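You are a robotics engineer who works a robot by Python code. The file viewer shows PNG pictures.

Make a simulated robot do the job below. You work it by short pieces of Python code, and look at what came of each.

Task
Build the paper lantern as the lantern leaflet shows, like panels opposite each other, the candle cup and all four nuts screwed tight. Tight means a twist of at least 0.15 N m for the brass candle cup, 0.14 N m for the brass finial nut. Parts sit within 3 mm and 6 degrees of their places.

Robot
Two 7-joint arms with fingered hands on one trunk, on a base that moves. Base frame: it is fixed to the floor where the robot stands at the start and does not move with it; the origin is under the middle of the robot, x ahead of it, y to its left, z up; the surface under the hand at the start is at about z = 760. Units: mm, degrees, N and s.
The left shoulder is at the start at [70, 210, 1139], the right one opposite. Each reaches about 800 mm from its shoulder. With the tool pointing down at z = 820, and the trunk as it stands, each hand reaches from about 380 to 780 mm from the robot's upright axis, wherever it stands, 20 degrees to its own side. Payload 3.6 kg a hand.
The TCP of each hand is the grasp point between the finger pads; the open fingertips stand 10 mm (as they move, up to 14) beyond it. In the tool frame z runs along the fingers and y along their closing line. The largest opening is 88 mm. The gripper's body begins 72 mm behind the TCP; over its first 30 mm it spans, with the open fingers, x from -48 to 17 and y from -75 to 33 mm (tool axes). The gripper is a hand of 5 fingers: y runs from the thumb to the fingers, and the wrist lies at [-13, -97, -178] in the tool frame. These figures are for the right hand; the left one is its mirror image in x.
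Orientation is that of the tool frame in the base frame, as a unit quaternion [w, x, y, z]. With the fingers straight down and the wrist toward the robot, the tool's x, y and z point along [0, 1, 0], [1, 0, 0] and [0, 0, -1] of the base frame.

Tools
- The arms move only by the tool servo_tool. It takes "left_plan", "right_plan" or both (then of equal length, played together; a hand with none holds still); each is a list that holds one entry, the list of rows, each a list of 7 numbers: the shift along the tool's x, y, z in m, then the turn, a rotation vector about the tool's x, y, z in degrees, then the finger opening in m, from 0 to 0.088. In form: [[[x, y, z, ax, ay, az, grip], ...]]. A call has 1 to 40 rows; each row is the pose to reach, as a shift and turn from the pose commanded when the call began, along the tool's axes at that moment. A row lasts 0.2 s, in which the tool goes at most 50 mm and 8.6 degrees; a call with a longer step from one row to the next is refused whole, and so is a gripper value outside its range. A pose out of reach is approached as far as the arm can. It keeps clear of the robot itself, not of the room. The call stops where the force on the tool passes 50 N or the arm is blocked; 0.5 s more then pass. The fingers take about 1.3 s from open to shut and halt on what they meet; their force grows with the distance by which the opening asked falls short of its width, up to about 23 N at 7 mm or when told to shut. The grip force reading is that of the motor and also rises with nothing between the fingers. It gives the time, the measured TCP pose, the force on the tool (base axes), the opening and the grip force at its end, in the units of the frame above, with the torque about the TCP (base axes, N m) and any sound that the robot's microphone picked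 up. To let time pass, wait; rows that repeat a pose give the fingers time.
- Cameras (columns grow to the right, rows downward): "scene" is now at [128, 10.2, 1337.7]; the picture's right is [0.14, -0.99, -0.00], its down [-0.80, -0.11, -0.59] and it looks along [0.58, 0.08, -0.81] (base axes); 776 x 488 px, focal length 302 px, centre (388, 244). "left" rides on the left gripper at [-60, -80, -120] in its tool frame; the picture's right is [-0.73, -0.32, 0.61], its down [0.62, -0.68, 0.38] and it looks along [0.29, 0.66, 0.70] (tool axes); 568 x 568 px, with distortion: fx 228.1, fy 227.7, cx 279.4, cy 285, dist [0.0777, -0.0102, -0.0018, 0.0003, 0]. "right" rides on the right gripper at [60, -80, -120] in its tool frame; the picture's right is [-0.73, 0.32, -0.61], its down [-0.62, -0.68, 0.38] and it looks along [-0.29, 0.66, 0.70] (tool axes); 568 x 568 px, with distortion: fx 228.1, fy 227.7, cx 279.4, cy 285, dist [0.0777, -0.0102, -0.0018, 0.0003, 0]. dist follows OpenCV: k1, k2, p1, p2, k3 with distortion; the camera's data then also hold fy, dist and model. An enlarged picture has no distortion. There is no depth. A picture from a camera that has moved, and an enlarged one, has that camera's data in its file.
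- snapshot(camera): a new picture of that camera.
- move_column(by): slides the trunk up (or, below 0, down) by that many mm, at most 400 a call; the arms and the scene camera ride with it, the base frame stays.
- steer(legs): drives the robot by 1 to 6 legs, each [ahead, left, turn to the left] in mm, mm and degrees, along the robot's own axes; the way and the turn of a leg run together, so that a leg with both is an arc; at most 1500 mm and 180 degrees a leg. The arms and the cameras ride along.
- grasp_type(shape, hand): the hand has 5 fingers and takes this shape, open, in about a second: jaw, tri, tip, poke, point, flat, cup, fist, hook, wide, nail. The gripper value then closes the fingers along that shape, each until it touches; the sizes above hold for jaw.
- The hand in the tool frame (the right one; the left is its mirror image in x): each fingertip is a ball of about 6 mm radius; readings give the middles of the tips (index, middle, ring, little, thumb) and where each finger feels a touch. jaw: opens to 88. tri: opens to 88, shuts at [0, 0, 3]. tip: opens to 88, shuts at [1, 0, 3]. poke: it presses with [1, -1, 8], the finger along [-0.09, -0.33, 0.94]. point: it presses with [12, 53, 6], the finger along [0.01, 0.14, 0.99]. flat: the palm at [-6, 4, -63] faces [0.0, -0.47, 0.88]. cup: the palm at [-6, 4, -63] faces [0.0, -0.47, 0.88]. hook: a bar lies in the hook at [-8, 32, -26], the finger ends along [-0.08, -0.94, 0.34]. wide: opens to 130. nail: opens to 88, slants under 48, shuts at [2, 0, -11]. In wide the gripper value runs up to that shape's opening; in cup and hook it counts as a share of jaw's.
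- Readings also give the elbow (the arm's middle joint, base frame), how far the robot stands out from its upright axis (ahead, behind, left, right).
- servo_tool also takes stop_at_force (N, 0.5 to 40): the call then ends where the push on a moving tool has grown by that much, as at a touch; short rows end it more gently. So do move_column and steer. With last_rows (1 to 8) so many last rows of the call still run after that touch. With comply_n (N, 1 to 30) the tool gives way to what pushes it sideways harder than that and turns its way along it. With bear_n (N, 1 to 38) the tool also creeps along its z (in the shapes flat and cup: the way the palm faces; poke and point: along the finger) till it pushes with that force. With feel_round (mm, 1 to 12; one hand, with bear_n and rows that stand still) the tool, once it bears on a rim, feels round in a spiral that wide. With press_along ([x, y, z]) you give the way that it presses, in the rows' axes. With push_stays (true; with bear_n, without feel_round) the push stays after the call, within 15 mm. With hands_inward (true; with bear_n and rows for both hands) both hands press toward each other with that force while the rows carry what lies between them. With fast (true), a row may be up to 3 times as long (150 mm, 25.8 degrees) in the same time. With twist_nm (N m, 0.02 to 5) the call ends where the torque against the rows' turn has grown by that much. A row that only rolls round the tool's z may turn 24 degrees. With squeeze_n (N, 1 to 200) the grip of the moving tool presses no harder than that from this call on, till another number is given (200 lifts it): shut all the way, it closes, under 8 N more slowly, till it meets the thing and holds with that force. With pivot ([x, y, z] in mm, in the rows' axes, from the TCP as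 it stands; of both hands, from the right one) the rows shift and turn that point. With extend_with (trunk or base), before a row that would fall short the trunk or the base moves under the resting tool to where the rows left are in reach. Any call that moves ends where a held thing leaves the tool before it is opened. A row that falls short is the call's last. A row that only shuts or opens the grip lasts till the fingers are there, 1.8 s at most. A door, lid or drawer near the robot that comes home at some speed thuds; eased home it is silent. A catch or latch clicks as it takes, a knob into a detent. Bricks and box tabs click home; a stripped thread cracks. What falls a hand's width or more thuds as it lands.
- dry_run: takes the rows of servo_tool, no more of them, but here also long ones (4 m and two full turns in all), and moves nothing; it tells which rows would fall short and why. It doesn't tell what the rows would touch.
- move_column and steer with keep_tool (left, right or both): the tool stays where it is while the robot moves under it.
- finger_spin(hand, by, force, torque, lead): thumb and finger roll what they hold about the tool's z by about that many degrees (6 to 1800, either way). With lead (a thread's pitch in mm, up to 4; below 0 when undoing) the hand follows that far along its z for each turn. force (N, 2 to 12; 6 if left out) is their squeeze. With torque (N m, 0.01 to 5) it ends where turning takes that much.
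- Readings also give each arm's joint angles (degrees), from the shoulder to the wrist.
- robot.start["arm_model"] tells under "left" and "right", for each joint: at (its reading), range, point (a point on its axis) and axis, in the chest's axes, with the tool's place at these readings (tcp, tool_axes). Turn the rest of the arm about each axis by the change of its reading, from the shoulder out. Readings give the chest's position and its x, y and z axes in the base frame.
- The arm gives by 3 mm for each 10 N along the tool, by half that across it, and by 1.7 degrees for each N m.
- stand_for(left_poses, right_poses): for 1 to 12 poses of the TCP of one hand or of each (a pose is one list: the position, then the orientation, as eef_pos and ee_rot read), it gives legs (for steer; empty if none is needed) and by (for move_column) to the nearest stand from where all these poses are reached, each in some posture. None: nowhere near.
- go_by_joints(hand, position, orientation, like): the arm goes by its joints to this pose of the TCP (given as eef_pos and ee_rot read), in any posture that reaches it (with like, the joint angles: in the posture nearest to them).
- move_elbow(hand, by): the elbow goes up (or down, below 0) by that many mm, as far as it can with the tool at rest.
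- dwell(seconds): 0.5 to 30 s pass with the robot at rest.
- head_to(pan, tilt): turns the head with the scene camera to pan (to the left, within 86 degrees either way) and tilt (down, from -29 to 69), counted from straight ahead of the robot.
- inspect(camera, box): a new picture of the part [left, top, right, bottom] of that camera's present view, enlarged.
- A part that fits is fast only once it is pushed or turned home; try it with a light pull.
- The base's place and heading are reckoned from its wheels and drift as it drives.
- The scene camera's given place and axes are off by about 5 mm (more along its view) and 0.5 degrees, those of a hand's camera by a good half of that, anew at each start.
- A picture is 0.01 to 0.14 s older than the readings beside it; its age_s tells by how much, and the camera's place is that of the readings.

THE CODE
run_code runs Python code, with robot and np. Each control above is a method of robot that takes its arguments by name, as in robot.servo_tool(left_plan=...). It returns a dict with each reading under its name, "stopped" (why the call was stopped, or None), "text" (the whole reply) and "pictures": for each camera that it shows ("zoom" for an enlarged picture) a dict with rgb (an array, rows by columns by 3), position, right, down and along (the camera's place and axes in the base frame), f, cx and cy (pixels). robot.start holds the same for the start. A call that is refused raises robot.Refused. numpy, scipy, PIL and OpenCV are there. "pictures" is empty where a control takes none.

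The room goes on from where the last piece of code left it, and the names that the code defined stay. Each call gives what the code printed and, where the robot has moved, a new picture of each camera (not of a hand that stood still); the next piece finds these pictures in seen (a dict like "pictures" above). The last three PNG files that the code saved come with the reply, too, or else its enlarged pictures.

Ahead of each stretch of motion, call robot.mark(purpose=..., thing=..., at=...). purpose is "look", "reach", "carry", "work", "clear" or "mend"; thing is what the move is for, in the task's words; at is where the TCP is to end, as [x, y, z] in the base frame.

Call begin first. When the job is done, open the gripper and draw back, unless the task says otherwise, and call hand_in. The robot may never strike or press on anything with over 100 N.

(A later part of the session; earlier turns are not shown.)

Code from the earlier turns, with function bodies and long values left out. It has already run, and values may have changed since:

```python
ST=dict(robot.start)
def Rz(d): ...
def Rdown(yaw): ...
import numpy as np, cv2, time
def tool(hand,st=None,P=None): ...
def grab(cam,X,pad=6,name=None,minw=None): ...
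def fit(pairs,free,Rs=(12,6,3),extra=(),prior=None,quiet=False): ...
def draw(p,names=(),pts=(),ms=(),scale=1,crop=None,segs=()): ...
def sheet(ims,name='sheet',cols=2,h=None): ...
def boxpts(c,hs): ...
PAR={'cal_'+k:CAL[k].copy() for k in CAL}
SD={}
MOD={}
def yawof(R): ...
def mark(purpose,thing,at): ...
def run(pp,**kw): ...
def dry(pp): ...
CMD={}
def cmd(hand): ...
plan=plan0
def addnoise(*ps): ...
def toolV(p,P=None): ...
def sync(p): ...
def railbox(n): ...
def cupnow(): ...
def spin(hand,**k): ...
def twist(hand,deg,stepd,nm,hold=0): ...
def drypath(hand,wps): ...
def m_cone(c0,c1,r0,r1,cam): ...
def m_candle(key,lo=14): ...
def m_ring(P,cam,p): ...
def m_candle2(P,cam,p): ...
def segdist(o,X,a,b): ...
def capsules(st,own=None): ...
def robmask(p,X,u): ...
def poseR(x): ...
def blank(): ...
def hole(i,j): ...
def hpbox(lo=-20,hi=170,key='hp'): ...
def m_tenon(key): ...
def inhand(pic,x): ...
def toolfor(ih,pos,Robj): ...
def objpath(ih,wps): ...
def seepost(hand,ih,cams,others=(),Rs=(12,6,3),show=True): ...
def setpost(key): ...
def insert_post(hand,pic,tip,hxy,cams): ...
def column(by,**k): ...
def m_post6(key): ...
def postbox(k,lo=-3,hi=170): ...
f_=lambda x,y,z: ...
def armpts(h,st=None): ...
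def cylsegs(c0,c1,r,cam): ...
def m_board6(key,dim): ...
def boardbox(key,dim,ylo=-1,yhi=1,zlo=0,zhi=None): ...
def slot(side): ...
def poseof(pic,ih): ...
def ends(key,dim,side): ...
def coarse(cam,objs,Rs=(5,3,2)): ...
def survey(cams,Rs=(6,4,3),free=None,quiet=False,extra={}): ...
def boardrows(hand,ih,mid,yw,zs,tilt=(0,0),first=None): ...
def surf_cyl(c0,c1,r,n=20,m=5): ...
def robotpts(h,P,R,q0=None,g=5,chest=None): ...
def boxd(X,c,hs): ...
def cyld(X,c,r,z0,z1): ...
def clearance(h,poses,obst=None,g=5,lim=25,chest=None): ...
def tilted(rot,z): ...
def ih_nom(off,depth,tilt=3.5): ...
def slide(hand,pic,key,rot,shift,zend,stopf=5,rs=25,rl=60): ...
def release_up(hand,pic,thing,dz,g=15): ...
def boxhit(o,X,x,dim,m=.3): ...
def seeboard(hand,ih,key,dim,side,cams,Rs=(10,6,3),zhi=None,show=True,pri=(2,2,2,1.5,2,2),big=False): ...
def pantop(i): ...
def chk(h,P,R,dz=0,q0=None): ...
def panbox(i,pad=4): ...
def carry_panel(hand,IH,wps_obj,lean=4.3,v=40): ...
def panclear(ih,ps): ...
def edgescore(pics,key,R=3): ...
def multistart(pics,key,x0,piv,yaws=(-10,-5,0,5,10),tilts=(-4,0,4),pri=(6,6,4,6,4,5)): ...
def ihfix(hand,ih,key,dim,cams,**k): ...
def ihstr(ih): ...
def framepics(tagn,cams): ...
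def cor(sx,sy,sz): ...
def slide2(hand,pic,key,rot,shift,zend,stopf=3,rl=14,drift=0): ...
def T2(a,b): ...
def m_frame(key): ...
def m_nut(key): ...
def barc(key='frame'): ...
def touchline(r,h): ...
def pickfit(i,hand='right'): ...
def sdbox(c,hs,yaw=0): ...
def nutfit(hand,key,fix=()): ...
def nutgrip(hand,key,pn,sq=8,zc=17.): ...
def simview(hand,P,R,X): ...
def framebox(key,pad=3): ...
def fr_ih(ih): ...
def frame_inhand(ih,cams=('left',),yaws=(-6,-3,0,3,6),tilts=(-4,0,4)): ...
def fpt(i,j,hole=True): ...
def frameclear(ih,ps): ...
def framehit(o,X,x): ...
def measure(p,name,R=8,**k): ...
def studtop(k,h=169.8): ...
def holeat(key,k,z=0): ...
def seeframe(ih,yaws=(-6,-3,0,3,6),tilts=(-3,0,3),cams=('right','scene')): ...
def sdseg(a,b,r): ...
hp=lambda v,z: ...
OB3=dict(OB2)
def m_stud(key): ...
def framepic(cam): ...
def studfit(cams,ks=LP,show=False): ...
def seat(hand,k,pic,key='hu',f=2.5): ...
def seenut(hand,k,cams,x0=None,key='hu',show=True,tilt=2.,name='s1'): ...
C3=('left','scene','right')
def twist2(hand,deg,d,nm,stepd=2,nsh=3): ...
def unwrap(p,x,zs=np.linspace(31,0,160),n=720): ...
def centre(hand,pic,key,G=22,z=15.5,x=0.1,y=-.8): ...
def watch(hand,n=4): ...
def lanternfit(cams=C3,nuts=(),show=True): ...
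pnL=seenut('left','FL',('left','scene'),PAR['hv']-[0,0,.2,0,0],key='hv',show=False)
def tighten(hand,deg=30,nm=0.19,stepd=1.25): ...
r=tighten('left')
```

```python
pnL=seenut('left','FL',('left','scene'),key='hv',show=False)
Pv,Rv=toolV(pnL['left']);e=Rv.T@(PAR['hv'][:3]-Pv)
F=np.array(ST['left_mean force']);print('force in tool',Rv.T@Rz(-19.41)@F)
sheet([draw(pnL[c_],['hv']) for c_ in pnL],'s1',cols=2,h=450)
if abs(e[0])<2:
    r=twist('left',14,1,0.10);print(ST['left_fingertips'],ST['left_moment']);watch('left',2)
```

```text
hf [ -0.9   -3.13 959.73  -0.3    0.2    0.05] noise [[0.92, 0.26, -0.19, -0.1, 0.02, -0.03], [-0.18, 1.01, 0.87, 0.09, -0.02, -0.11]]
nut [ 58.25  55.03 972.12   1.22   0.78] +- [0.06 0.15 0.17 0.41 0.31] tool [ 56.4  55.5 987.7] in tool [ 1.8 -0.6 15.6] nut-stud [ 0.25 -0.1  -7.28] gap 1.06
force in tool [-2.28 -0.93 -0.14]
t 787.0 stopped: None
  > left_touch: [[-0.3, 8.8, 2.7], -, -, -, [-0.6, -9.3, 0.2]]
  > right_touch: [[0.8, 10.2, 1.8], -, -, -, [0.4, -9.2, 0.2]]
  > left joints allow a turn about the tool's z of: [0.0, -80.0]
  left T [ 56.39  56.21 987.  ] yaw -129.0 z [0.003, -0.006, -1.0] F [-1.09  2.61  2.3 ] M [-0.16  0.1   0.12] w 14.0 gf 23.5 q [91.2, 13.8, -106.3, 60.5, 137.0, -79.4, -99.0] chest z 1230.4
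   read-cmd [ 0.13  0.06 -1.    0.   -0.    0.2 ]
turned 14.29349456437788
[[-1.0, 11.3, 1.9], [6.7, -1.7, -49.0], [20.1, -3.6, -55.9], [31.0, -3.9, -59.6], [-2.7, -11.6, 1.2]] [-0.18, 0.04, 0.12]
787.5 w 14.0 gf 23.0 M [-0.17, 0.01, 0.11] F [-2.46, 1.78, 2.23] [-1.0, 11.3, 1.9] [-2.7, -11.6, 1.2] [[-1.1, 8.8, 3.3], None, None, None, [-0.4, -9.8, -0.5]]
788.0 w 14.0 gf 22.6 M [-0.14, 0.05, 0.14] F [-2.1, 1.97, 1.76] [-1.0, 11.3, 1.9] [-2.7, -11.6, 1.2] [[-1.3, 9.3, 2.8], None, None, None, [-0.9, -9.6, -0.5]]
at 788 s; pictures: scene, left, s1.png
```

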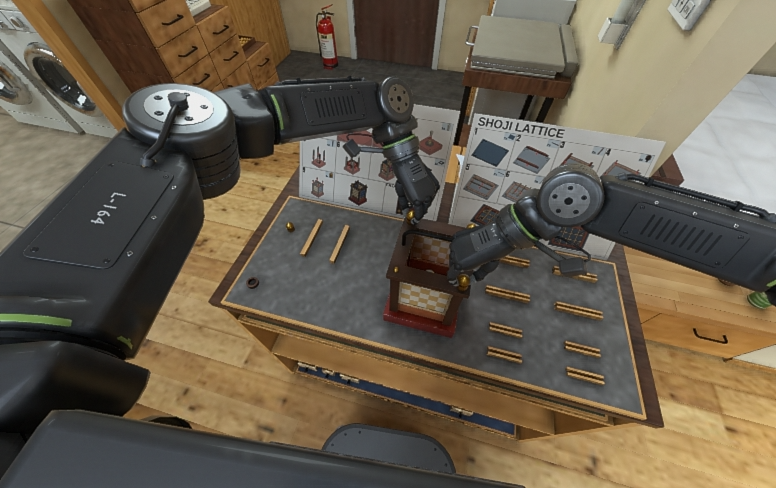

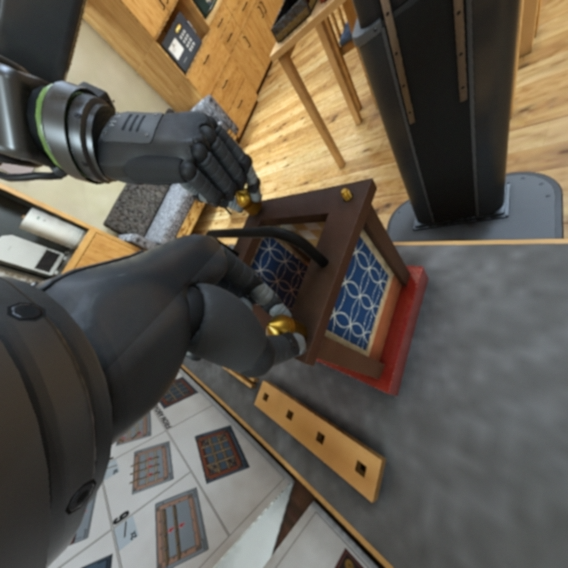

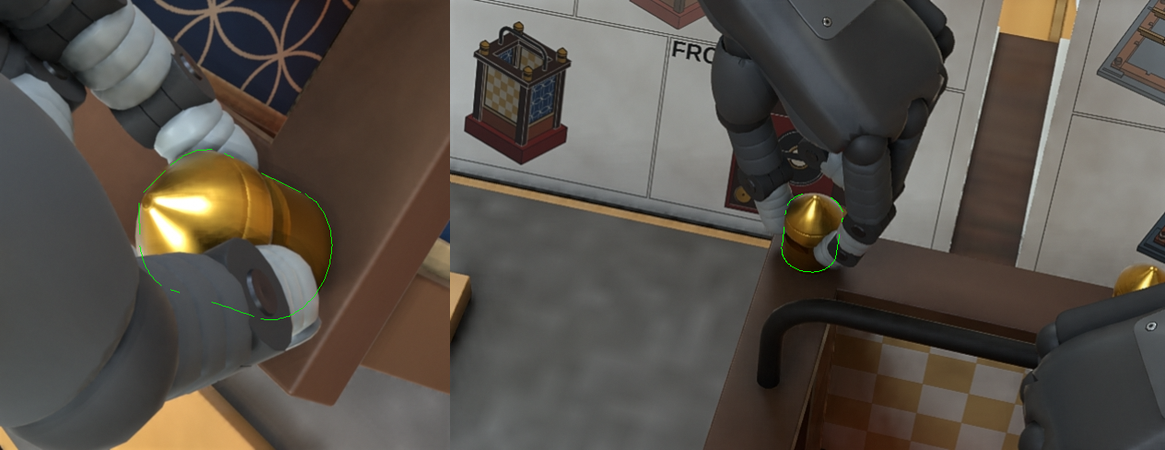

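```python
watch('left',4)
```

```text
788.5 w 14.0 gf 23.2 M [-0.15, 0.05, 0.11] F [-1.6, 2.62, 2.05] [-1.0, 11.3, 1.9] [-2.7, -11.6, 1.2] [[-1.4, 8.5, 2.6], None, None, None, [-0.3, -10.0, 0.0]]
789.0 w 14.0 gf 23.0 M [-0.16, 0.07, 0.12] F [-2.19, 2.64, 2.31] [-1.0, 11.3, 1.9] [-2.7, -11.6, 1.2] [[-0.6, 9.1, 3.7], None, None, None, [-1.6, -10.0, -0.4]]
789.5 w 14.0 gf 22.6 M [-0.14, 0.04, 0.1] F [-2.06, 3.0, 1.93] [-1.0, 11.3, 1.9] [-2.7, -11.6, 1.2] [[-0.8, 8.9, 3.5], None, None, None, [-1.0, -10.3, 0.4]]
790.0 w 14.0 gf 23.1 M [-0.14, 0.05, 0.16] F [-2.15, 2.47, 2.01] [-1.0, 11.3, 1.9] [-2.7, -11.6, 1.2] [[-0.9, 9.1, 3.4], None, None, None, [-1.6, -10.2, -0.2]]
at 790 s; pictures: scene
```

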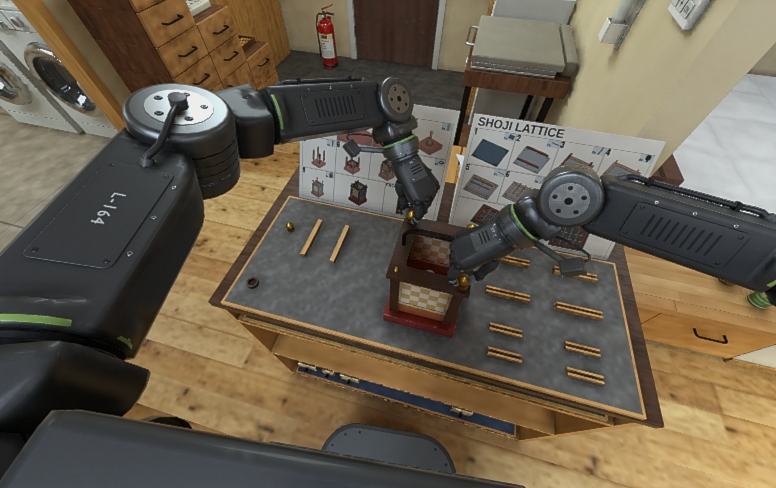

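```python
P,R=cmd('left');Pv,Rv=toolV(pnL['left'])
CMD['left']=(Pv,R)
Rg=Rdown(-65);g=np.array([57.8,55.0,971.5])-Rg@np.array([-.4,-.6,15.6])
ps=[(Pv,R,26)]+[(Pv+(g-Pv)*k/8,Rdown(yawof(R)+(-65-yawof(R))*k/8),26) for k in range(1,9)]
r=run({'left':ps})
pnL=seenut('left','FL',('left','scene'),np.r_[57.8,55,971.5,0,0],key='hv',show=False);print(ST['left_fingertips'])
sheet([draw(pnL[c_],['hv']) for c_ in pnL],'s1',cols=2,h=450)
```

```text
t 793.1 stopped: None
  > right_touch: [[0.4, 9.9, 1.6], -, -, -, [-0.2, -9.6, -0.2]]
  > left joints allow a turn about the tool's z of: [70.0, -10.0]
  left T [ 58.16  54.62 985.5 ] yaw -65.0 z [-0.0, 0.004, -1.0] F [ 0.46  0.69 -0.7 ] M [ 0.02 -0.01 -0.02] w 26.2 gf 0.1 q [109.5, 23.9, -129.2, 94.9, 126.0, -23.8, -27.0] chest z 1227.1
   read-cmd [-0.26 -0.   -1.6   0.23  0.01 -0.01]
hf [ -1.23  -2.98 959.73  -0.02   0.2    0.05] noise [[0.33, -0.37, 0.22, -0.04, -0.01, 0.07], [0.33, 0.47, 0.69, 0.04, -0.05, -0.1]]
nut [ 57.47  55.01 971.39  -1.1    0.15] +- [0.11 0.09 0.2  0.46 0.72] tool [ 59.1  53.7 985.6] in tool [-0.9 -1.8 14.2] nut-stud [ 0.09 -0.56 -8.01] gap 0.33
[[-0.9, 19.0, 3.3], [6.8, -2.7, -40.4], [21.1, -6.2, -46.3], [31.6, -7.5, -52.1], [-0.6, -20.4, 1.4]]
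at 793 s; pictures: scene, left, s1.png
```

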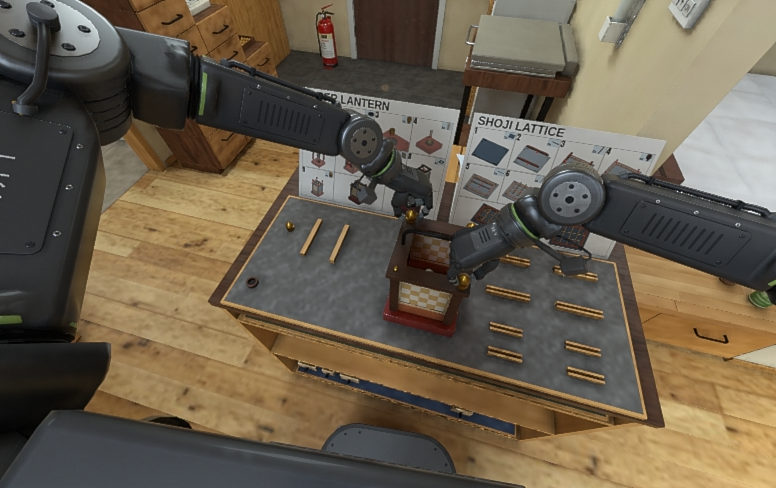

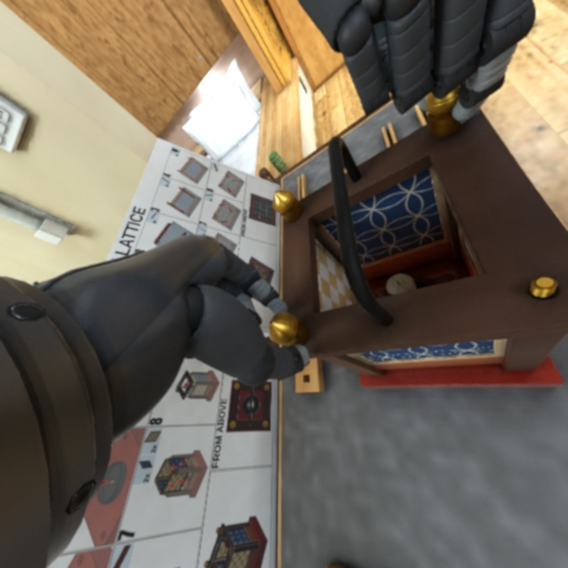

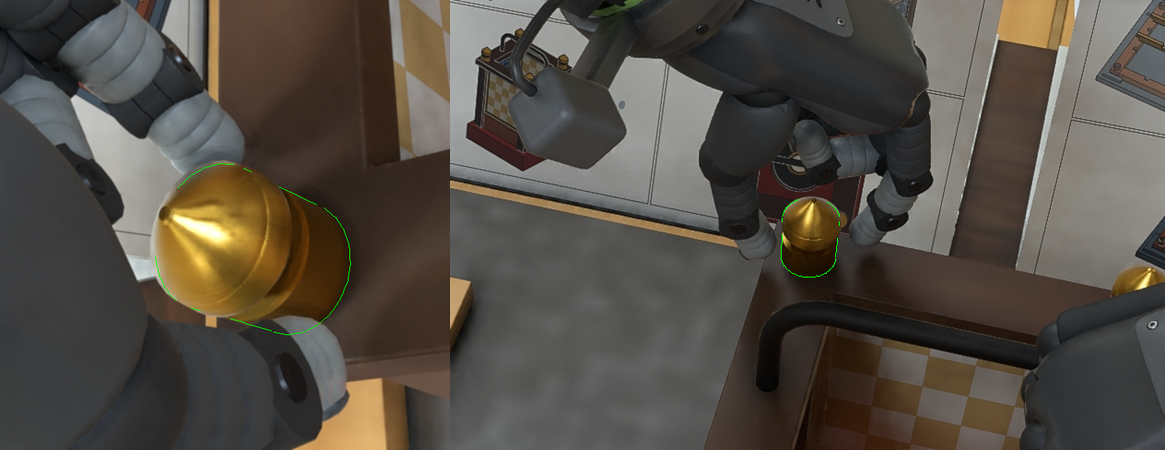

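```python
r=tighten('left',deg=36,nm=0.2,stepd=1.2)
```

```text
t 794.7 stopped: None
  > left_mean force: [0.34, 0.22, 0.31]
  > left_touch: [[-0.8, 8.9, 2.5], -, -, -, [0.3, -11.1, 2.6]]
  > right_mean force: [-0.1, -0.34, -1.98]
  > right_touch: [[2.0, 9.7, 2.4], -, -, -, [1.3, -8.9, 0.3]]
  > left joints allow a turn about the tool's z of: [70.0, -10.0]
  left T [ 58.22  54.49 985.7 ] yaw -65.0 z [0.002, 0.004, -1.0] F [0.19 0.25 0.1 ] M [-0.03 -0.01 -0.04] w 11.6 gf 22.6 q [109.5, 23.9, -129.1, 94.9, 126.1, -23.9, -27.0] chest z 1227.1
   read-cmd [-0.19 -0.13 -1.4   0.23 -0.1  -0.01]
[[-0.6, 11.5, 2.9], [7.1, -3.0, -46.5], [21.0, -5.2, -50.7], [29.0, -6.0, -55.7], [-0.2, -13.9, 1.9]] [-0.02, -0.02, -0.04]
t 803.8 stopped: stopped in row 30 (left hand): the torque grew by the amount asked; the commanded pose is now the measured one
  > left_touch: [[-1.0, 7.6, 2.9], -, -, -, [-0.4, -12.0, -0.4]]
  > right_touch: [[-0.1, 9.9, 2.0], -, -, -, [-0.3, -9.6, -0.4]]
  > left joints allow a turn about the tool's z of: [30.0, -50.0]
  > stopped in row 30 (left hand): the torque grew by the amount asked; the commanded pose is now the measured one
  left T [ 57.66  53.21 987.4 ] yaw -99.0 z [0.0, -0.015, -1.0] F [-0.14 -0.69  0.1 ] M [-0.24 -0.01  0.17] w 11.3 gf 23.3 q [93.3, 23.8, -108.1, 77.5, 133.5, -55.7, -70.1] chest z 1233.4
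turned 33.963895991465364
[[-1.3, 9.1, 2.6], [6.3, -1.8, -49.3], [21.1, -4.1, -54.6], [30.8, -4.1, -60.5], [-0.2, -13.9, 1.9]] moment [-0.22, -0.09, 0.17] []
804.3 w 11.3 gf 23.0 M [-0.21, -0.07, 0.18] F [-0.05, -1.16, 0.14] [-1.3, 9.1, 2.6] [-0.2, -13.9, 1.9] [[-0.6, 8.1, 3.3], None, None, None, [-0.5, -12.4, -0.1]]
804.8 w 11.2 gf 23.0 M [-0.26, -0.04, 0.21] F [0.17, -0.92, -0.13] [-1.3, 9.1, 2.6] [-0.9, -14.1, 2.4] [[-0.8, 8.4, 2.6], None, None, None, [-0.3, -12.3, -0.8]]
at 805 s; pictures: scene, left
```

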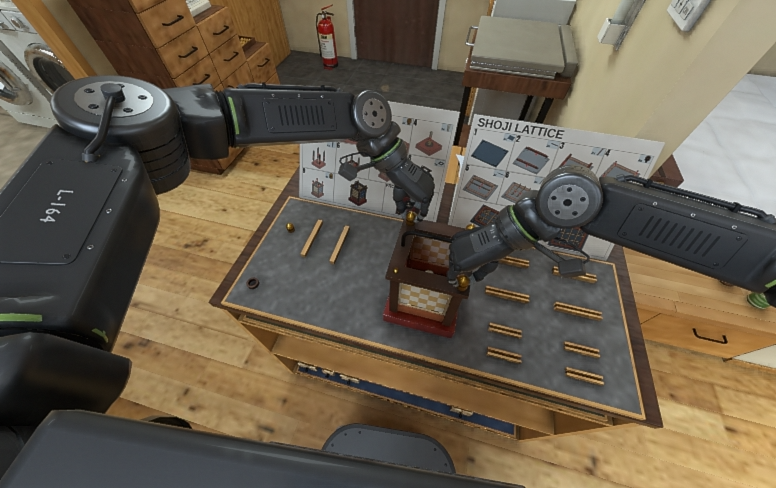

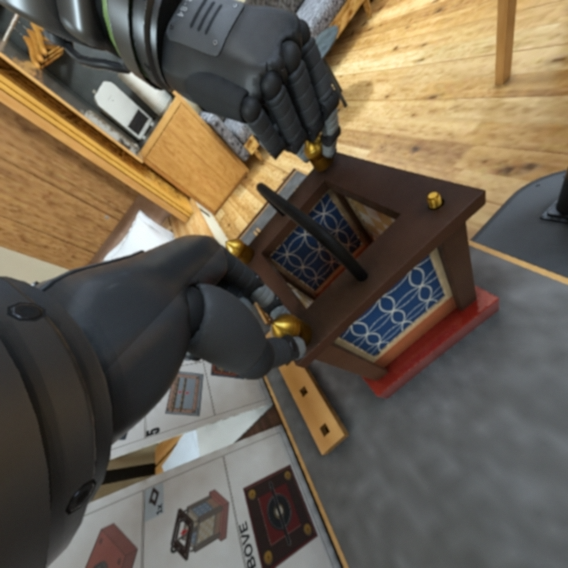

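```python
PAR['fFL']=np.r_[57.5,55.0,971.4,0,0];MOD['fFL']=m_nut('fFL');OB3['nFL']=sdseg([57.5,55,975],[57.5,55,993],10)
pnR=seenut('right','NR',C3,key='hu',show=False)
sync(pnR['right']);P,R=cmd('right');Rg=Rdown(yawof(R));ax=PAR['sNR'][:2]*.4+PAR['hu'][:2]*.6
gR=np.r_[ax,975.3]-Rg@np.array([.2,-.9,15.8]);print(gR-P)
CMD['left']=tool('left');Pl,Rl=cmd('left');tL=PAR['n2'][:3]+[0,0,16+45]
ps=[(Pl,Rl,36)]+plan('left',[(Pl+[10,0,18],-98,36),([80,85,1024],-88,36),([100,330,905],-35,36),(tL,-25,36)],v=36,w=8)
ps=[(p[0],p[1],36) for p in ps]
psR=[(P,R,22),(P,R,22),(P+(gR-P)*.5,Rg,22)]+[(gR,Rg,22)]*(len(ps)-3)
clearance('left',[(p[0],p[1]) for p in ps[1:]],OB3,g=36,lim=30)
print([(p[0].round().tolist(),round(yawof(p[1]))) for p in ps]);d_=dry({'left':ps,'right':psR})
sheet([draw(pnR[c_],['hu']) for c_ in pnR],'s1',cols=3,h=400)
```

```text
hf [ -1.41  -2.91 959.73  -0.21   0.2    0.05] noise [[-0.06, -1.25, 0.03, -0.02, 0.05, -0.04], [0.15, 0.39, 0.85, 0.03, -0.04, -0.09], [-1.05, 0.09, 2.12, 0.07, -0.01, -0.07]]
nut [-59.28 -60.64 975.31  -1.1   -0.91] +- [0.05 0.08 0.04 0.31 0.28] tool [-59.7 -59.7 989.7] in tool [ 0.  -1.1 14.3] nut-stud [ 0.81  1.31 -4.09] gap 4.25
visual-cmd [-0.14 -0.16 -0.64] [ 0.29  0.   -0.04]
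[-0.05 -0.6   1.44]
ik [  77.   47. -115.   59.  135.  -25.  -50.] 0.0 {'fingers-nFL': 8, 'thumb-nFL': 10, 'fingers-frame': 20, 'thumb-frame': 23, 'thumb-FL': 23, 'fingers-FL': 24}
[([58.0, 53.0, 988.0], -99), ([63.0, 54.0, 997.0], -98), ([74.0, 69.0, 1015.0], -93), ([81.0, 97.0, 1018.0], -86), ([83.0, 128.0, 1003.0], -79), ([86.0, 159.0, 988.0], -72), ([89.0, 190.0, 973.0], -65), ([91.0, 221.0, 958.0], -59), ([94.0, 253.0, 943.0], -52), ([96.0, 284.0, 927.0], -45), ([99.0, 315.0, 912.0], -38), ([101.0, 342.0, 891.0], -33), ([102.0, 365.0, 865.0], -30), ([104.0, 386.0, 841.0], -26), ([104.0, 393.0, 833.0], -25)]
dry: every row is in reach
left fingertips at the last pose, as now bent (base frame): [[434.0, 403.0, 831.0], [424.0, 412.0, 883.0], [423.0, 426.0, 889.0], [424.0, 436.0, 894.0], [411.0, 406.0, 832.0]]
right fingertips at the last pose, as now bent (base frame): [[410.0, -71.0, 989.0], [425.0, -77.0, 1041.0], [437.0, -70.0, 1047.0], [445.0, -64.0, 1051.0], [427.0, -90.0, 990.0]]
at 805 s; pictures: scene, s1.png
```

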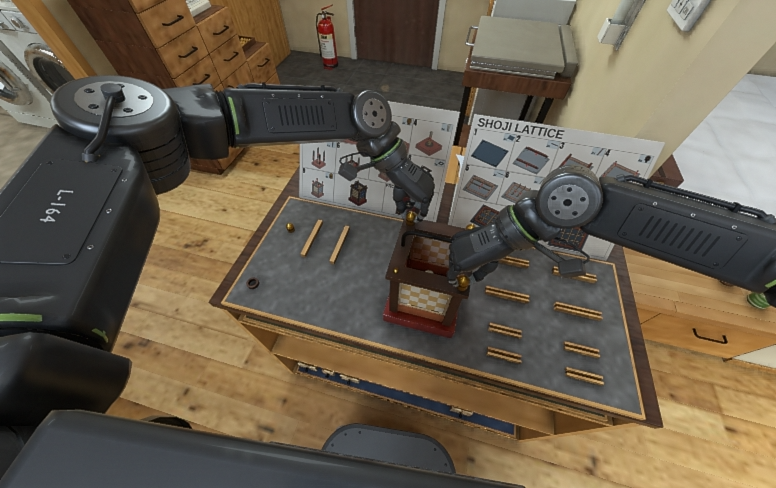

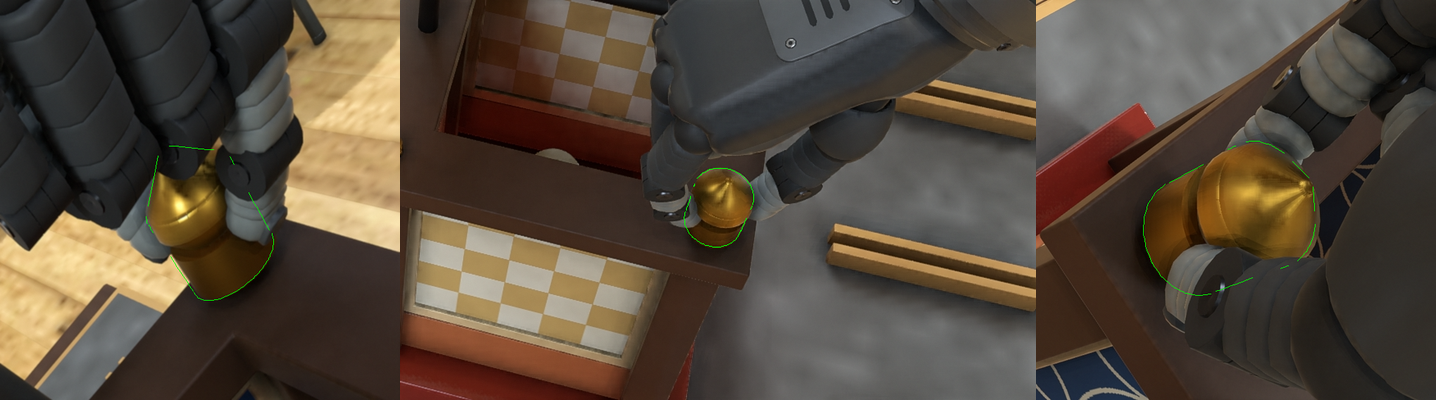

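```python
CMD['right']=tool('right')
mark('reach','last finial nut',tL)
r=run({'left':ps})
pl_=nutfit('left','n2')
```

```text
t 810.2 stopped: None
  > right_touch: [[-0.6, 9.8, 2.6], -, -, -, [0.1, -10.4, -0.1]]
  > left joints allow a turn about the tool's z of: [30.0, -10.0]
  left T [109.23 395.46 833.3 ] yaw -25.7 z [0.007, 0.003, -1.0] F [ 0.6  -0.11  0.9 ] M [ 0.01 -0.    0.02] w 37.7 gf 0.0 q [75.8, 47.2, -112.4, 57.8, 132.7, -25.7, -49.2] chest z 1235.0
   read-cmd [ 5.17  2.05  0.7   0.18 -0.42 -0.69]
nut [105.9 393.5 771.6   0.    0. ] score [30, 30, 30, 11, 10, 7, 6, 5, 3] tool [110.44 394.77 834.96] in tool [-3.49 -3.79 63.33]
at 810 s; pictures: scene, left, s1.png
```

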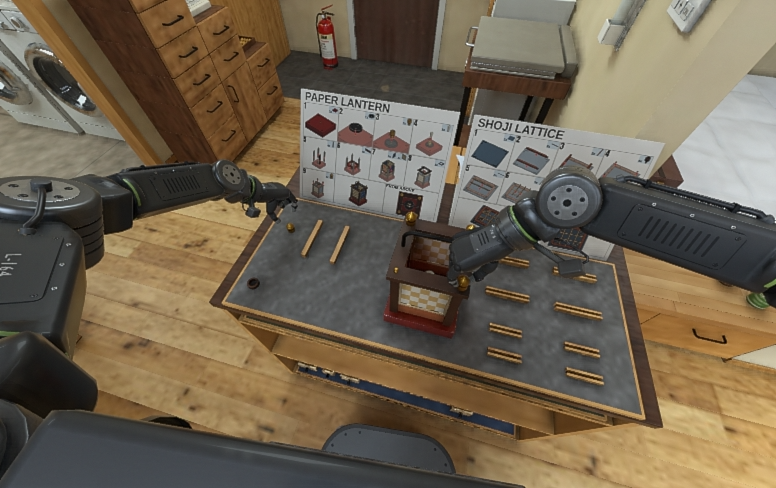

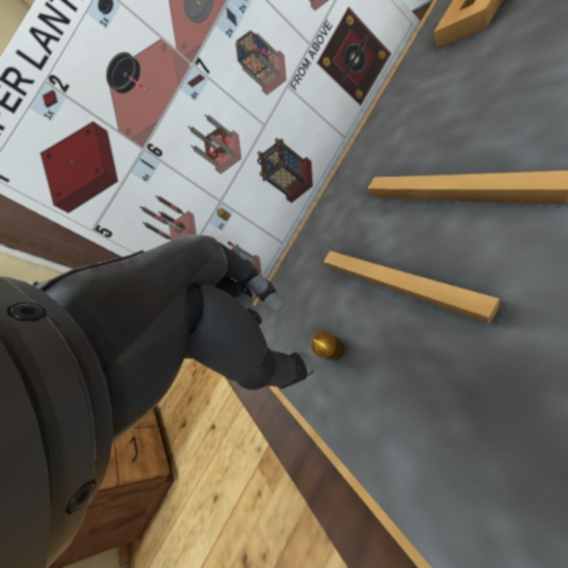

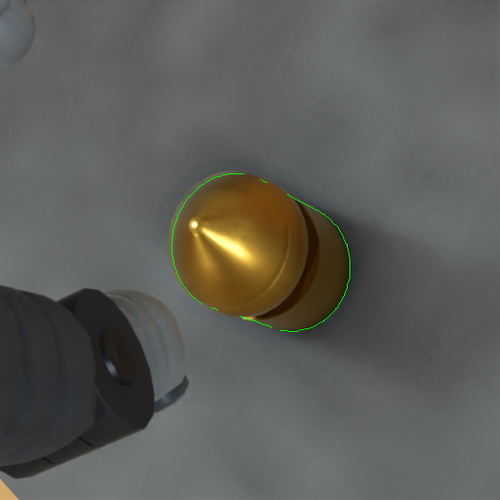

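```python
sync(pl_);P,R=cmd('left');Rg=Rdown(-25);g=PAR['n2'][:3]-Rg@np.array([-.5,-.7,16.]);h=P[2]-g[2]
ps=[(g+[0,0,h*f],Rg,36) for f in(.85,.55,.25,.05,0)]
mark('reach','last finial nut',g)
r=run({'left':ps})
pl_=nutfit('left','n2')
```

```text
visual-cmd [6.38 1.36 2.36] [ 0.22 -0.34 -0.54]
t 811.6 stopped: None
  > right_touch: [[0.0, 9.3, 1.8], -, -, -, [1.0, -9.8, -0.3]]
  > left joints allow a turn about the tool's z of: [20.0, -10.0]
  left T [105.62 393.66 786.6 ] yaw -25.2 z [-0.004, 0.0, -1.0] F [-0.03 -0.09 -1.5 ] M [ 0.02 -0.03 -0.02] w 37.7 gf 0.0 q [66.9, 42.8, -106.7, 48.6, 137.5, -25.8, -57.7] chest z 1235.8
   read-cmd [-1.12  0.   -1.    0.02  0.26 -0.2 ]
nut [105.1  392.99 771.6    0.     0.  ] score [35, 35, 18, 6, 6, 5, 5, 4, 3] tool [105.41 392.97 786.26] in tool [-0.09 -0.24 14.66]
at 812 s; pictures: scene, left, s1.png
```

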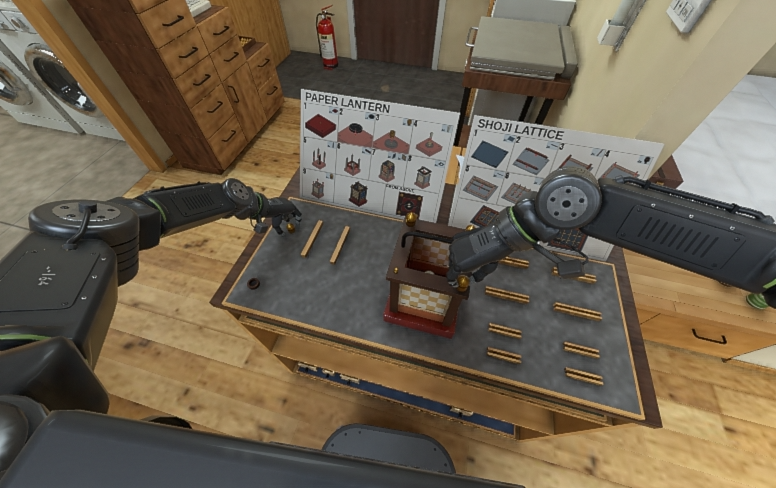

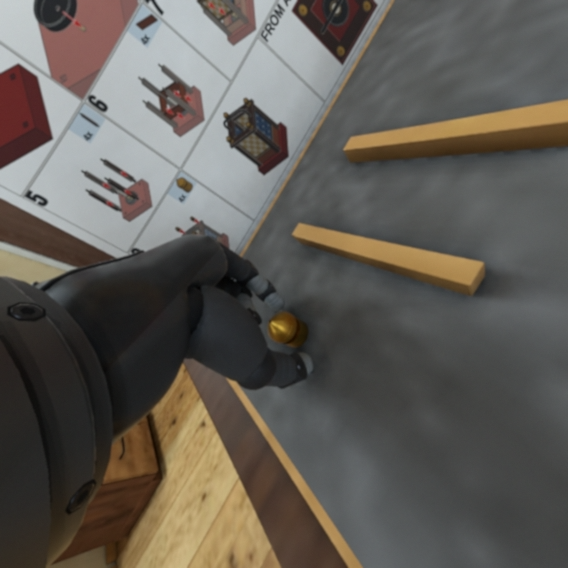

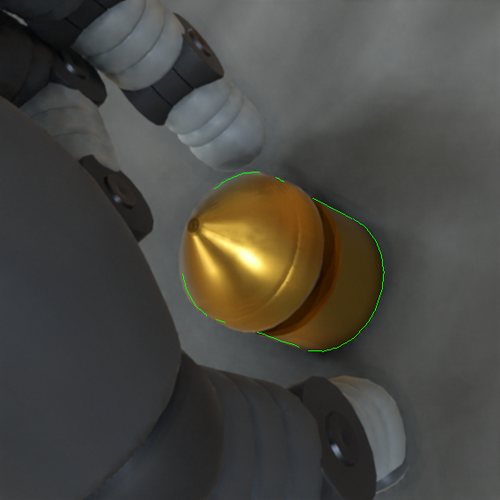

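```python
P,R=cmd('left')
r=run({'left':[(P,R,0)]*3},squeeze_n=8);print(ST['left_fingertips'])
sync(pl_);g=cmd('left')[0]
Rn=Rdown(-92);tn=PAR['sNL']+[0,0,14]-Rn@np.array([-.3,-.9,14.8])
ps=plan('left',[(g+[0,0,35],-27,0),([30,290,915],-52,0),([-45,150,1016],-82,0),(tn+[0,0,6],-92,0),(tn,-92,0)],v=32,w=7.5)
print(PAR['sNL'],len(ps),[(p[0].round().tolist(),round(yawof(p[1]))) for p in ps])
d_=dry({'left':ps});clearance('left',[(p[0],p[1]) for p in ps]+[(tn-[0,0,22],Rdown(y)) for y in(-92,-110,-130)],OB3,g=15,lim=30)
```

```text
t 813.7 stopped: None
  > left_mean force: [0.06, 0.01, 0.18]
  > left_touch: [[1.3, 10.5, 4.0], -, -, -, [1.7, -9.3, 2.1]]
  > right_mean force: [0.57, -0.31, -1.27]
  > right_touch: [[0.7, 10.4, 2.0], -, -, -, [0.3, -9.6, 0.3]]
  > left joints allow a turn about the tool's z of: [20.0, -10.0]
  left T [105.96 393.12 786.4 ] yaw -25.2 z [-0.004, 0.0, -1.0] F [1.15 0.55 0.8 ] M [ 0.02 -0.02 -0.01] w 13.8 gf 7.1 q [66.9, 42.6, -106.7, 48.5, 137.4, -25.8, -57.5] chest z 1235.8
   read-cmd [-0.78 -0.54 -1.2   0.02  0.26 -0.2 ]
[[-0.1, 13.3, 2.7], [7.5, -3.4, -45.9], [20.6, -6.0, -52.2], [29.9, -6.0, -57.0], [-0.7, -13.8, 2.5]]
visual-cmd [-1.34 -0.68 -1.34] [-0.02  0.2  -0.17]
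[-58.63  55.75 979.4 ] 17 [([105.0, 393.0, 797.0], -26), ([102.0, 388.0, 822.0], -28), ([89.0, 370.0, 842.0], -33), ([74.0, 350.0, 861.0], -37), ([59.0, 329.0, 879.0], -42), ([44.0, 309.0, 898.0], -47), ([30.0, 288.0, 916.0], -52), ([17.0, 266.0, 933.0], -57), ([4.0, 242.0, 949.0], -62), ([-8.0, 219.0, 966.0], -67), ([-20.0, 196.0, 983.0], -72), ([-33.0, 173.0, 1000.0], -77), ([-44.0, 148.0, 1014.0], -82), ([-49.0, 118.0, 1015.0], -85), ([-54.0, 88.0, 1015.0], -89), ([-57.0, 62.0, 1012.0], -92), ([-58.0, 55.0, 1008.0], -92)]
dry: every row is in reach
left fingertips at the last pose, as now bent (base frame): [[384.0, 17.0, 1005.0], [386.0, 34.0, 1054.0], [399.0, 41.0, 1060.0], [407.0, 44.0, 1065.0], [376.0, 42.0, 1005.0]]
ik [  92.   29. -106.   97.  129.  -66.  -83.] 0.0 {'fingers-bar': 8, 'thumb-frame': 8, 'fingers-frame': 8, 'thumb-NL': 9, 'fingers-NL': 9, 'thumb-table': 18, 'fingers-table': 18, 'fingers-body': 21, 'thumb-body': 23, 'thumb-legL': 29}
at 814 s; pictures: scene, left
```

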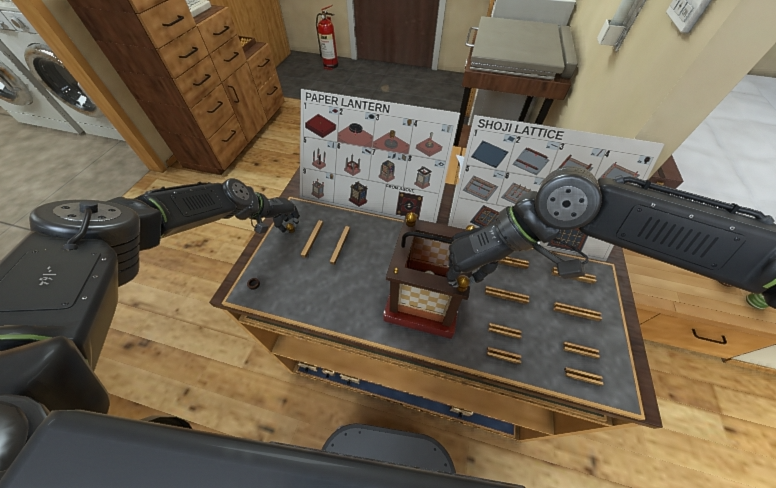

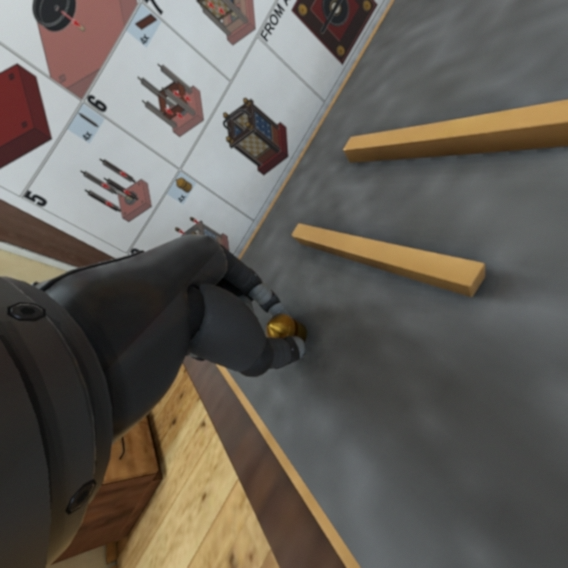

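```python
mark('carry','last finial nut to the near left stud',tn)
r=run({'left':ps})
if not r['stopped']:
    P_,R_=tool('left');PAR['hv']=np.r_[P_+R_@np.array([.8,-.7,15.]),0,0]
    pnL=seenut('left','NL',C3,key='hv',show=False)
    x0=PAR['sNL'].copy();fit([(pnL[c_],'sNL') for c_ in pnL],{'sNL':[0,1]},Rs=(10,6,3),quiet=True);print(x0,PAR['sNL'],SD['sNL'],'nut-stud',PAR['hv'][:3]-PAR['sNL'])
    sheet([draw(pnL[c_],['hv','sNL']) for c_ in pnL],'s1',cols=3,h=420)
```

```text
t 818.4 stopped: None
  > left_touch: [[0.4, 9.2, 2.8], -, -, -, [1.0, -9.4, 2.0]]
  > right_touch: [[-0.4, 10.0, 2.0], -, -, -, [0.5, -10.0, 0.0]]
  > left joints allow a turn about the tool's z of: [130.0, -20.0]
  left T [ -59.14   53.26 1008.6 ] yaw -91.9 z [0.0, 0.0, -1.0] F [-0.25  0.19  0.4 ] M [ 0.02  0.   -0.03] w 16.6 gf 8.1 q [103.4, 37.6, -115.0, 114.2, 117.3, -38.8, -40.2] chest z 1234.6
   read-cmd [-0.79 -1.58  0.4   0.   -0.    0.08]
hf [ -1.4   -3.02 959.73  -0.09   0.2    0.05] noise [[0.78, -0.67, 0.61, -0.06, 0.08, -0.07], [0.01, 0.49, 1.06, 0.06, -0.01, -0.02], [-1.17, -1.33, 1.67, 0.06, -0.01, -0.0]]
nut [-56.87  54.19 993.6    1.56   0.03] +- [0.08 0.15 0.18 0.4  0.32] tool [ -58.9   53.3 1008.3] in tool [ 2.  -1.  14.7] nut-stud [ 1.88 -1.33 14.2 ] gap 22.54
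[-58.75  55.52 979.4 ] [-59.07  55.04 979.4 ] [0.08 0.07 0.  ] nut-stud [ 2.2  -0.85 14.2 ]
at 818 s; pictures: scene, left, s1.png
```

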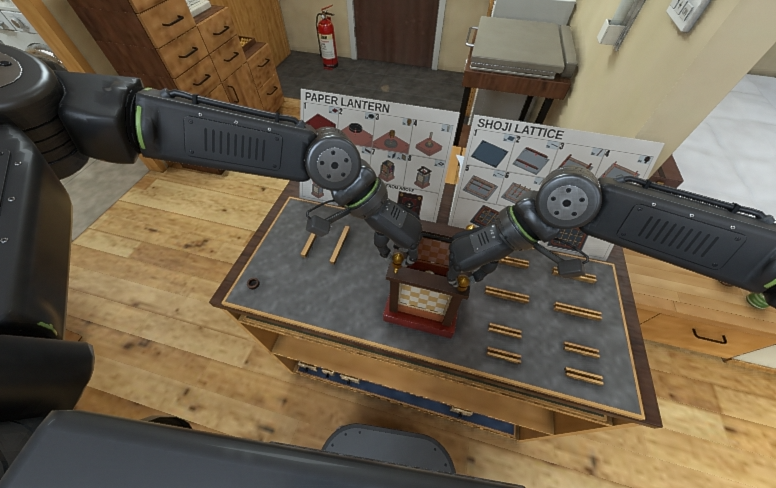

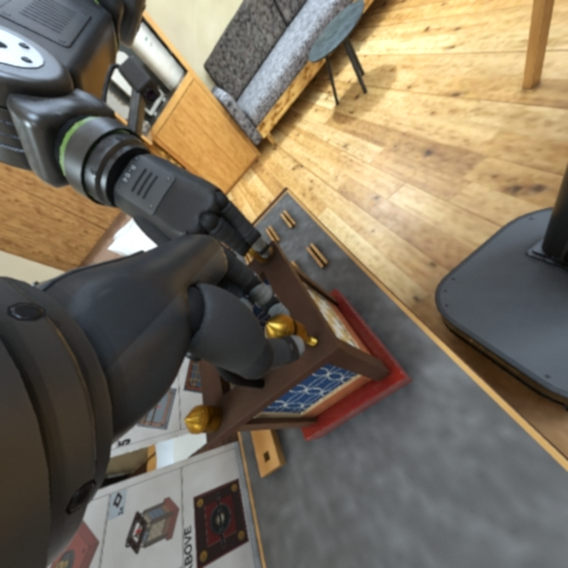

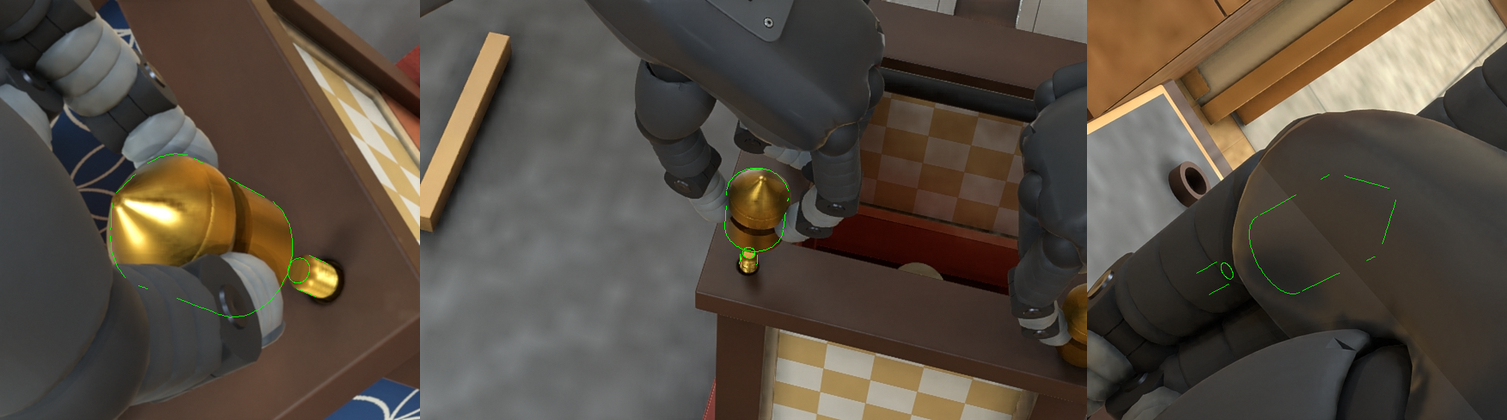

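```python
C2=('left','scene')
pnL=seenut('left','NL',C2,key='hv',show=False)
x0=PAR['sNL'].copy();fit([(pnL[c_],'sNL') for c_ in pnL],{'sNL':[0,1]},Rs=(10,6,3),quiet=True);d=PAR['hv'][:3]-PAR['sNL'];print(x0,PAR['sNL'],SD['sNL'],'nut-stud',d)
if np.linalg.norm(d-[2.2,-.85,14.2])<1.2:
    mark('carry','last finial nut onto the near left stud',toolV(pnL['left'])[0]-d-[0,0,4])
    r=seat('left','NL',pnL['left'],key='hv')
    pnL=seenut('left','NL',C2,np.r_[PAR['sNL']-[0,0,4],0,0],key='hv',show=False)
pnR=seenut('right','NR',('right','scene'),key='hu',show=False)
sheet([draw(pnL[c_],['hv']) for c_ in pnL]+[draw(pnR[c_],['hu']) for c_ in pnR],'s1',cols=2,h=420)
```

```text
hf [ -1.45  -3.01 959.73  -0.08   0.2    0.05] noise [[0.8, -0.77, 0.56, -0.07, 0.08, -0.08], [-0.01, 0.53, 1.08, 0.05, -0.01, -0.04]]
nut [-56.95  54.22 993.41   3.48   1.22] +- [0.07 0.14 0.16 0.42 0.32] tool [ -59.    53.3 1008.3] in tool [ 2.  -1.  14.9] nut-stud [ 2.18 -0.81 14.01] gap 22.35
[-59.13  55.03 979.4 ] [-59.16  55.03 979.4 ] [0.08 0.08 0.  ] nut-stud [ 2.21 -0.81 14.01]
visual-cmd [-0.65 -1.56  0.15] [-0.04  0.03  0.11]
t 821.3 stopped: stopped in row 12 (left hand): the force on the tool changed by as much as was asked; the commanded pose now lies on the row's line, as far along as the tool got
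  > left_touch: [[0.0, 10.4, 3.5], -, -, -, [0.6, -9.6, 1.5]]
  > right_touch: [[0.4, 9.7, 1.9], -, -, -, [-0.2, -10.1, -0.5]]
  > left joints allow a turn about the tool's z of: [130.0, -10.0]
  > stopped in row 12 (left hand): the force on the tool changed by as much as was asked; the commanded pose now lies on the row's line, as far along as the tool got
  left T [-60.89  56.1  990.6 ] yaw -91.9 z [0.0, 0.0, -1.0] F [-0.59  0.42  1.1 ] M [-0.07 -0.01  0.03] w 17.1 gf 8.4 q [101.3, 37.5, -115.9, 114.1, 115.2, -37.3, -40.3] chest z 1234.6
went down 18.0 tip at 14.005103758439986
hf [ -1.5   -2.89 959.73  -0.     0.2    0.05] noise [[-1.17, 1.29, 0.82, -0.06, 0.0, -0.0], [-0.14, 1.27, 0.93, 0.1, -0.03, -0.13]]
nut [-60.16  54.66 977.29  -0.65   2.51] +- [0.21 0.18 0.17 0.64 0.68] tool [-58.4  54.6 990.8] in tool [-1.8 -0.  13.5] nut-stud [-0.88 -0.4  -2.11] gap 6.23
hf [ -1.42  -2.95 959.73  -0.06   0.2    0.05] noise [[-0.31, -0.77, 1.97, 0.08, 0.02, -0.04], [-0.02, 1.07, 0.85, 0.09, -0.04, -0.12]]
nut [-59.42 -60.87 975.35  -2.12  -0.2 ] +- [0.05 0.1  0.11 0.39 0.31] tool [-59.7 -59.3 989.4] in tool [ 0.4 -1.5 14.1] nut-stud [ 0.53  1.28 -4.05] gap 4.29
at 821 s; pictures: scene, left, s1.png
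```

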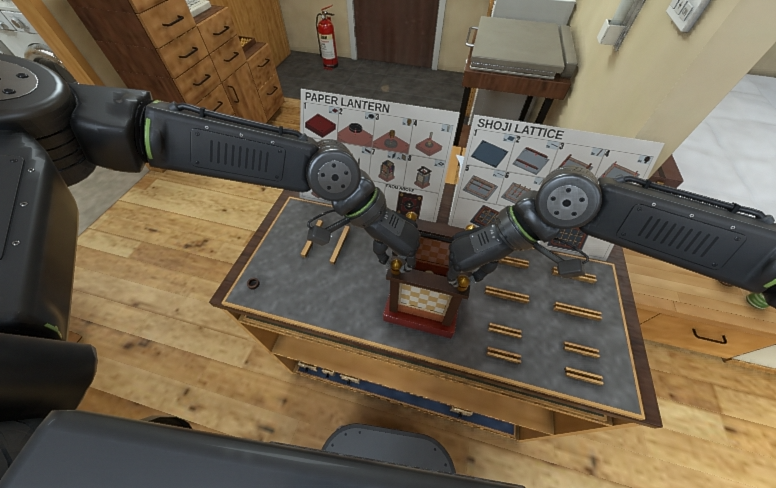

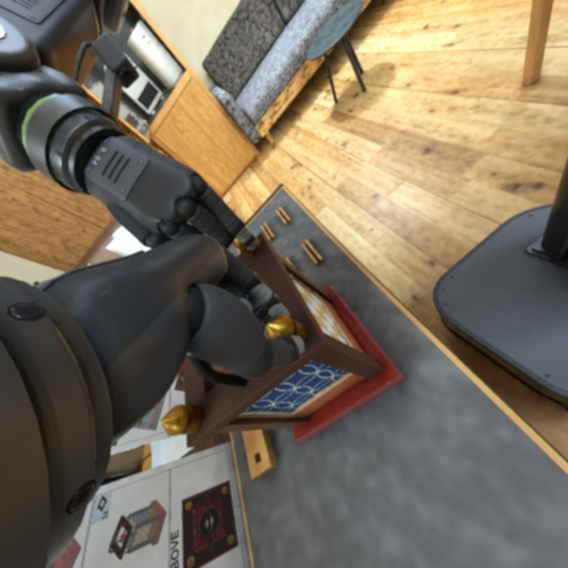

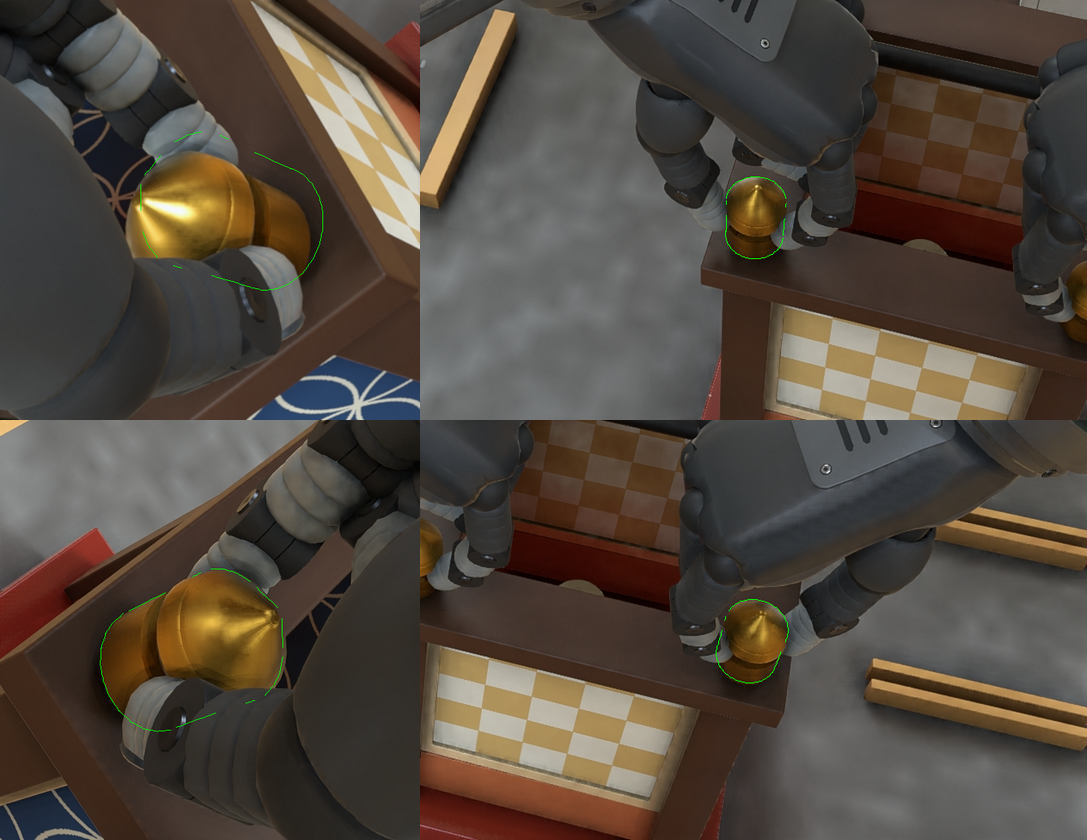

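```python
def seenut2(hand,k,key,ref,x0=None,n0=None,show=True):
    cams=(hand,'scene')
    if x0 is not None:PAR[key]=np.array(x0,float)
    x0=PAR[key].copy();nb=x0[:3]
    pf={c_:framepic(c_) for c_ in cams};pb={c_:grab(c_,boxpts([0,-3,800],[80,80,12])) for c_ in cams}
    pn={c_:grab(c_,boxpts(nb+[0,0,12],[12,12,20]),pad=6) for c_ in cams};pq=grab(hand,boxpts(PAR[ref][:3]+[0,0,15],[12,12,17]),pad=6)
    nk=addnoise(*pf.values(),*pb.values(),*pn.values(),pq);kh=[a for a in nk if hand in a][0]
    best=[]
    for d in ([0,0,0],[1,-1,0],[-1,1,0],[1,1,0],[-1,-1,0]):
        PAR[kh]=np.r_[np.array(d,float)+(0 if n0 is None else np.array(n0)),0,0,0]
        pr={a:(np.zeros(6),[1.5,1.5,1.5,.12,.12,.12]) for a in nk}
        ms=fit([(pf[c_],'hf') for c_ in cams]+[(pb[c_],'base') for c_ in cams]+[(pq,ref)],{a:None for a in nk},Rs=(8,5,3),prior=pr,quiet=True)
        best.append((edgescore([pf[hand]],'hf')+edgescore([pb[hand]],'base')+edgescore([pq],ref),PAR[kh].copy()))
    best.sort(key=lambda t:-t[0]);PAR[kh]=best[0][1];print([(round(b[0]),b[1][:3].round(1).tolist()) for b in best])
    fit([(pn[c_],key) for c_ in pn],{key:[0,1,2]},Rs=(24,12,6),quiet=True,prior={key:(x0,[3,3,3,3,3])})
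    fit([(pn[c_],key) for c_ in pn],{key:None},Rs=(8,5,3),prior={key:(x0,[3,3,3,1.5,1.5])},quiet=True)
    Pv,Rv=toolV(pn[hand]);zt=holeat('hf',k,PAR['fdim'][1])[2]
    print('nut',PAR[key].round(2),'+-',SD[key],'tool',Pv.round(1),'in tool',(Rv.T@(PAR[key][:3]-Pv)).round(1),'nut-stud',(PAR[key][:3]-PAR['s'+k]).round(2),'gap',round(PAR[key][2]-zt,2))
    if show:sheet([draw(pn[c_],[key]) for c_ in pn]+[draw(pf[hand],['hf','base']),draw(pq,[ref])],'s1',cols=2,h=450)
    return pn
pnL=seenut2('left','NL','hv','fFL',np.r_[PAR['sNL']-[0,0,4],1,0],n0=[.8,-.8,.5])
```

```text
[(140, [0.8, -0.9, -1.2]), (137, [0.8, -1.4, -1.2]), (135, [0.7, -1.1, -1.3]), (135, [0.7, -1.1, -1.4]), (130, [1.2, -0.6, -0.2])]
nut [-59.36  55.74 976.46   2.39   1.64] +- [0.08 0.14 0.16 0.41 0.32] tool [-61.8  55.1 991.7] in tool [ 2.5 -0.7 15.3] nut-stud [-0.2   0.68 -2.94] gap 5.14
at 821 s; pictures: s1.png
```

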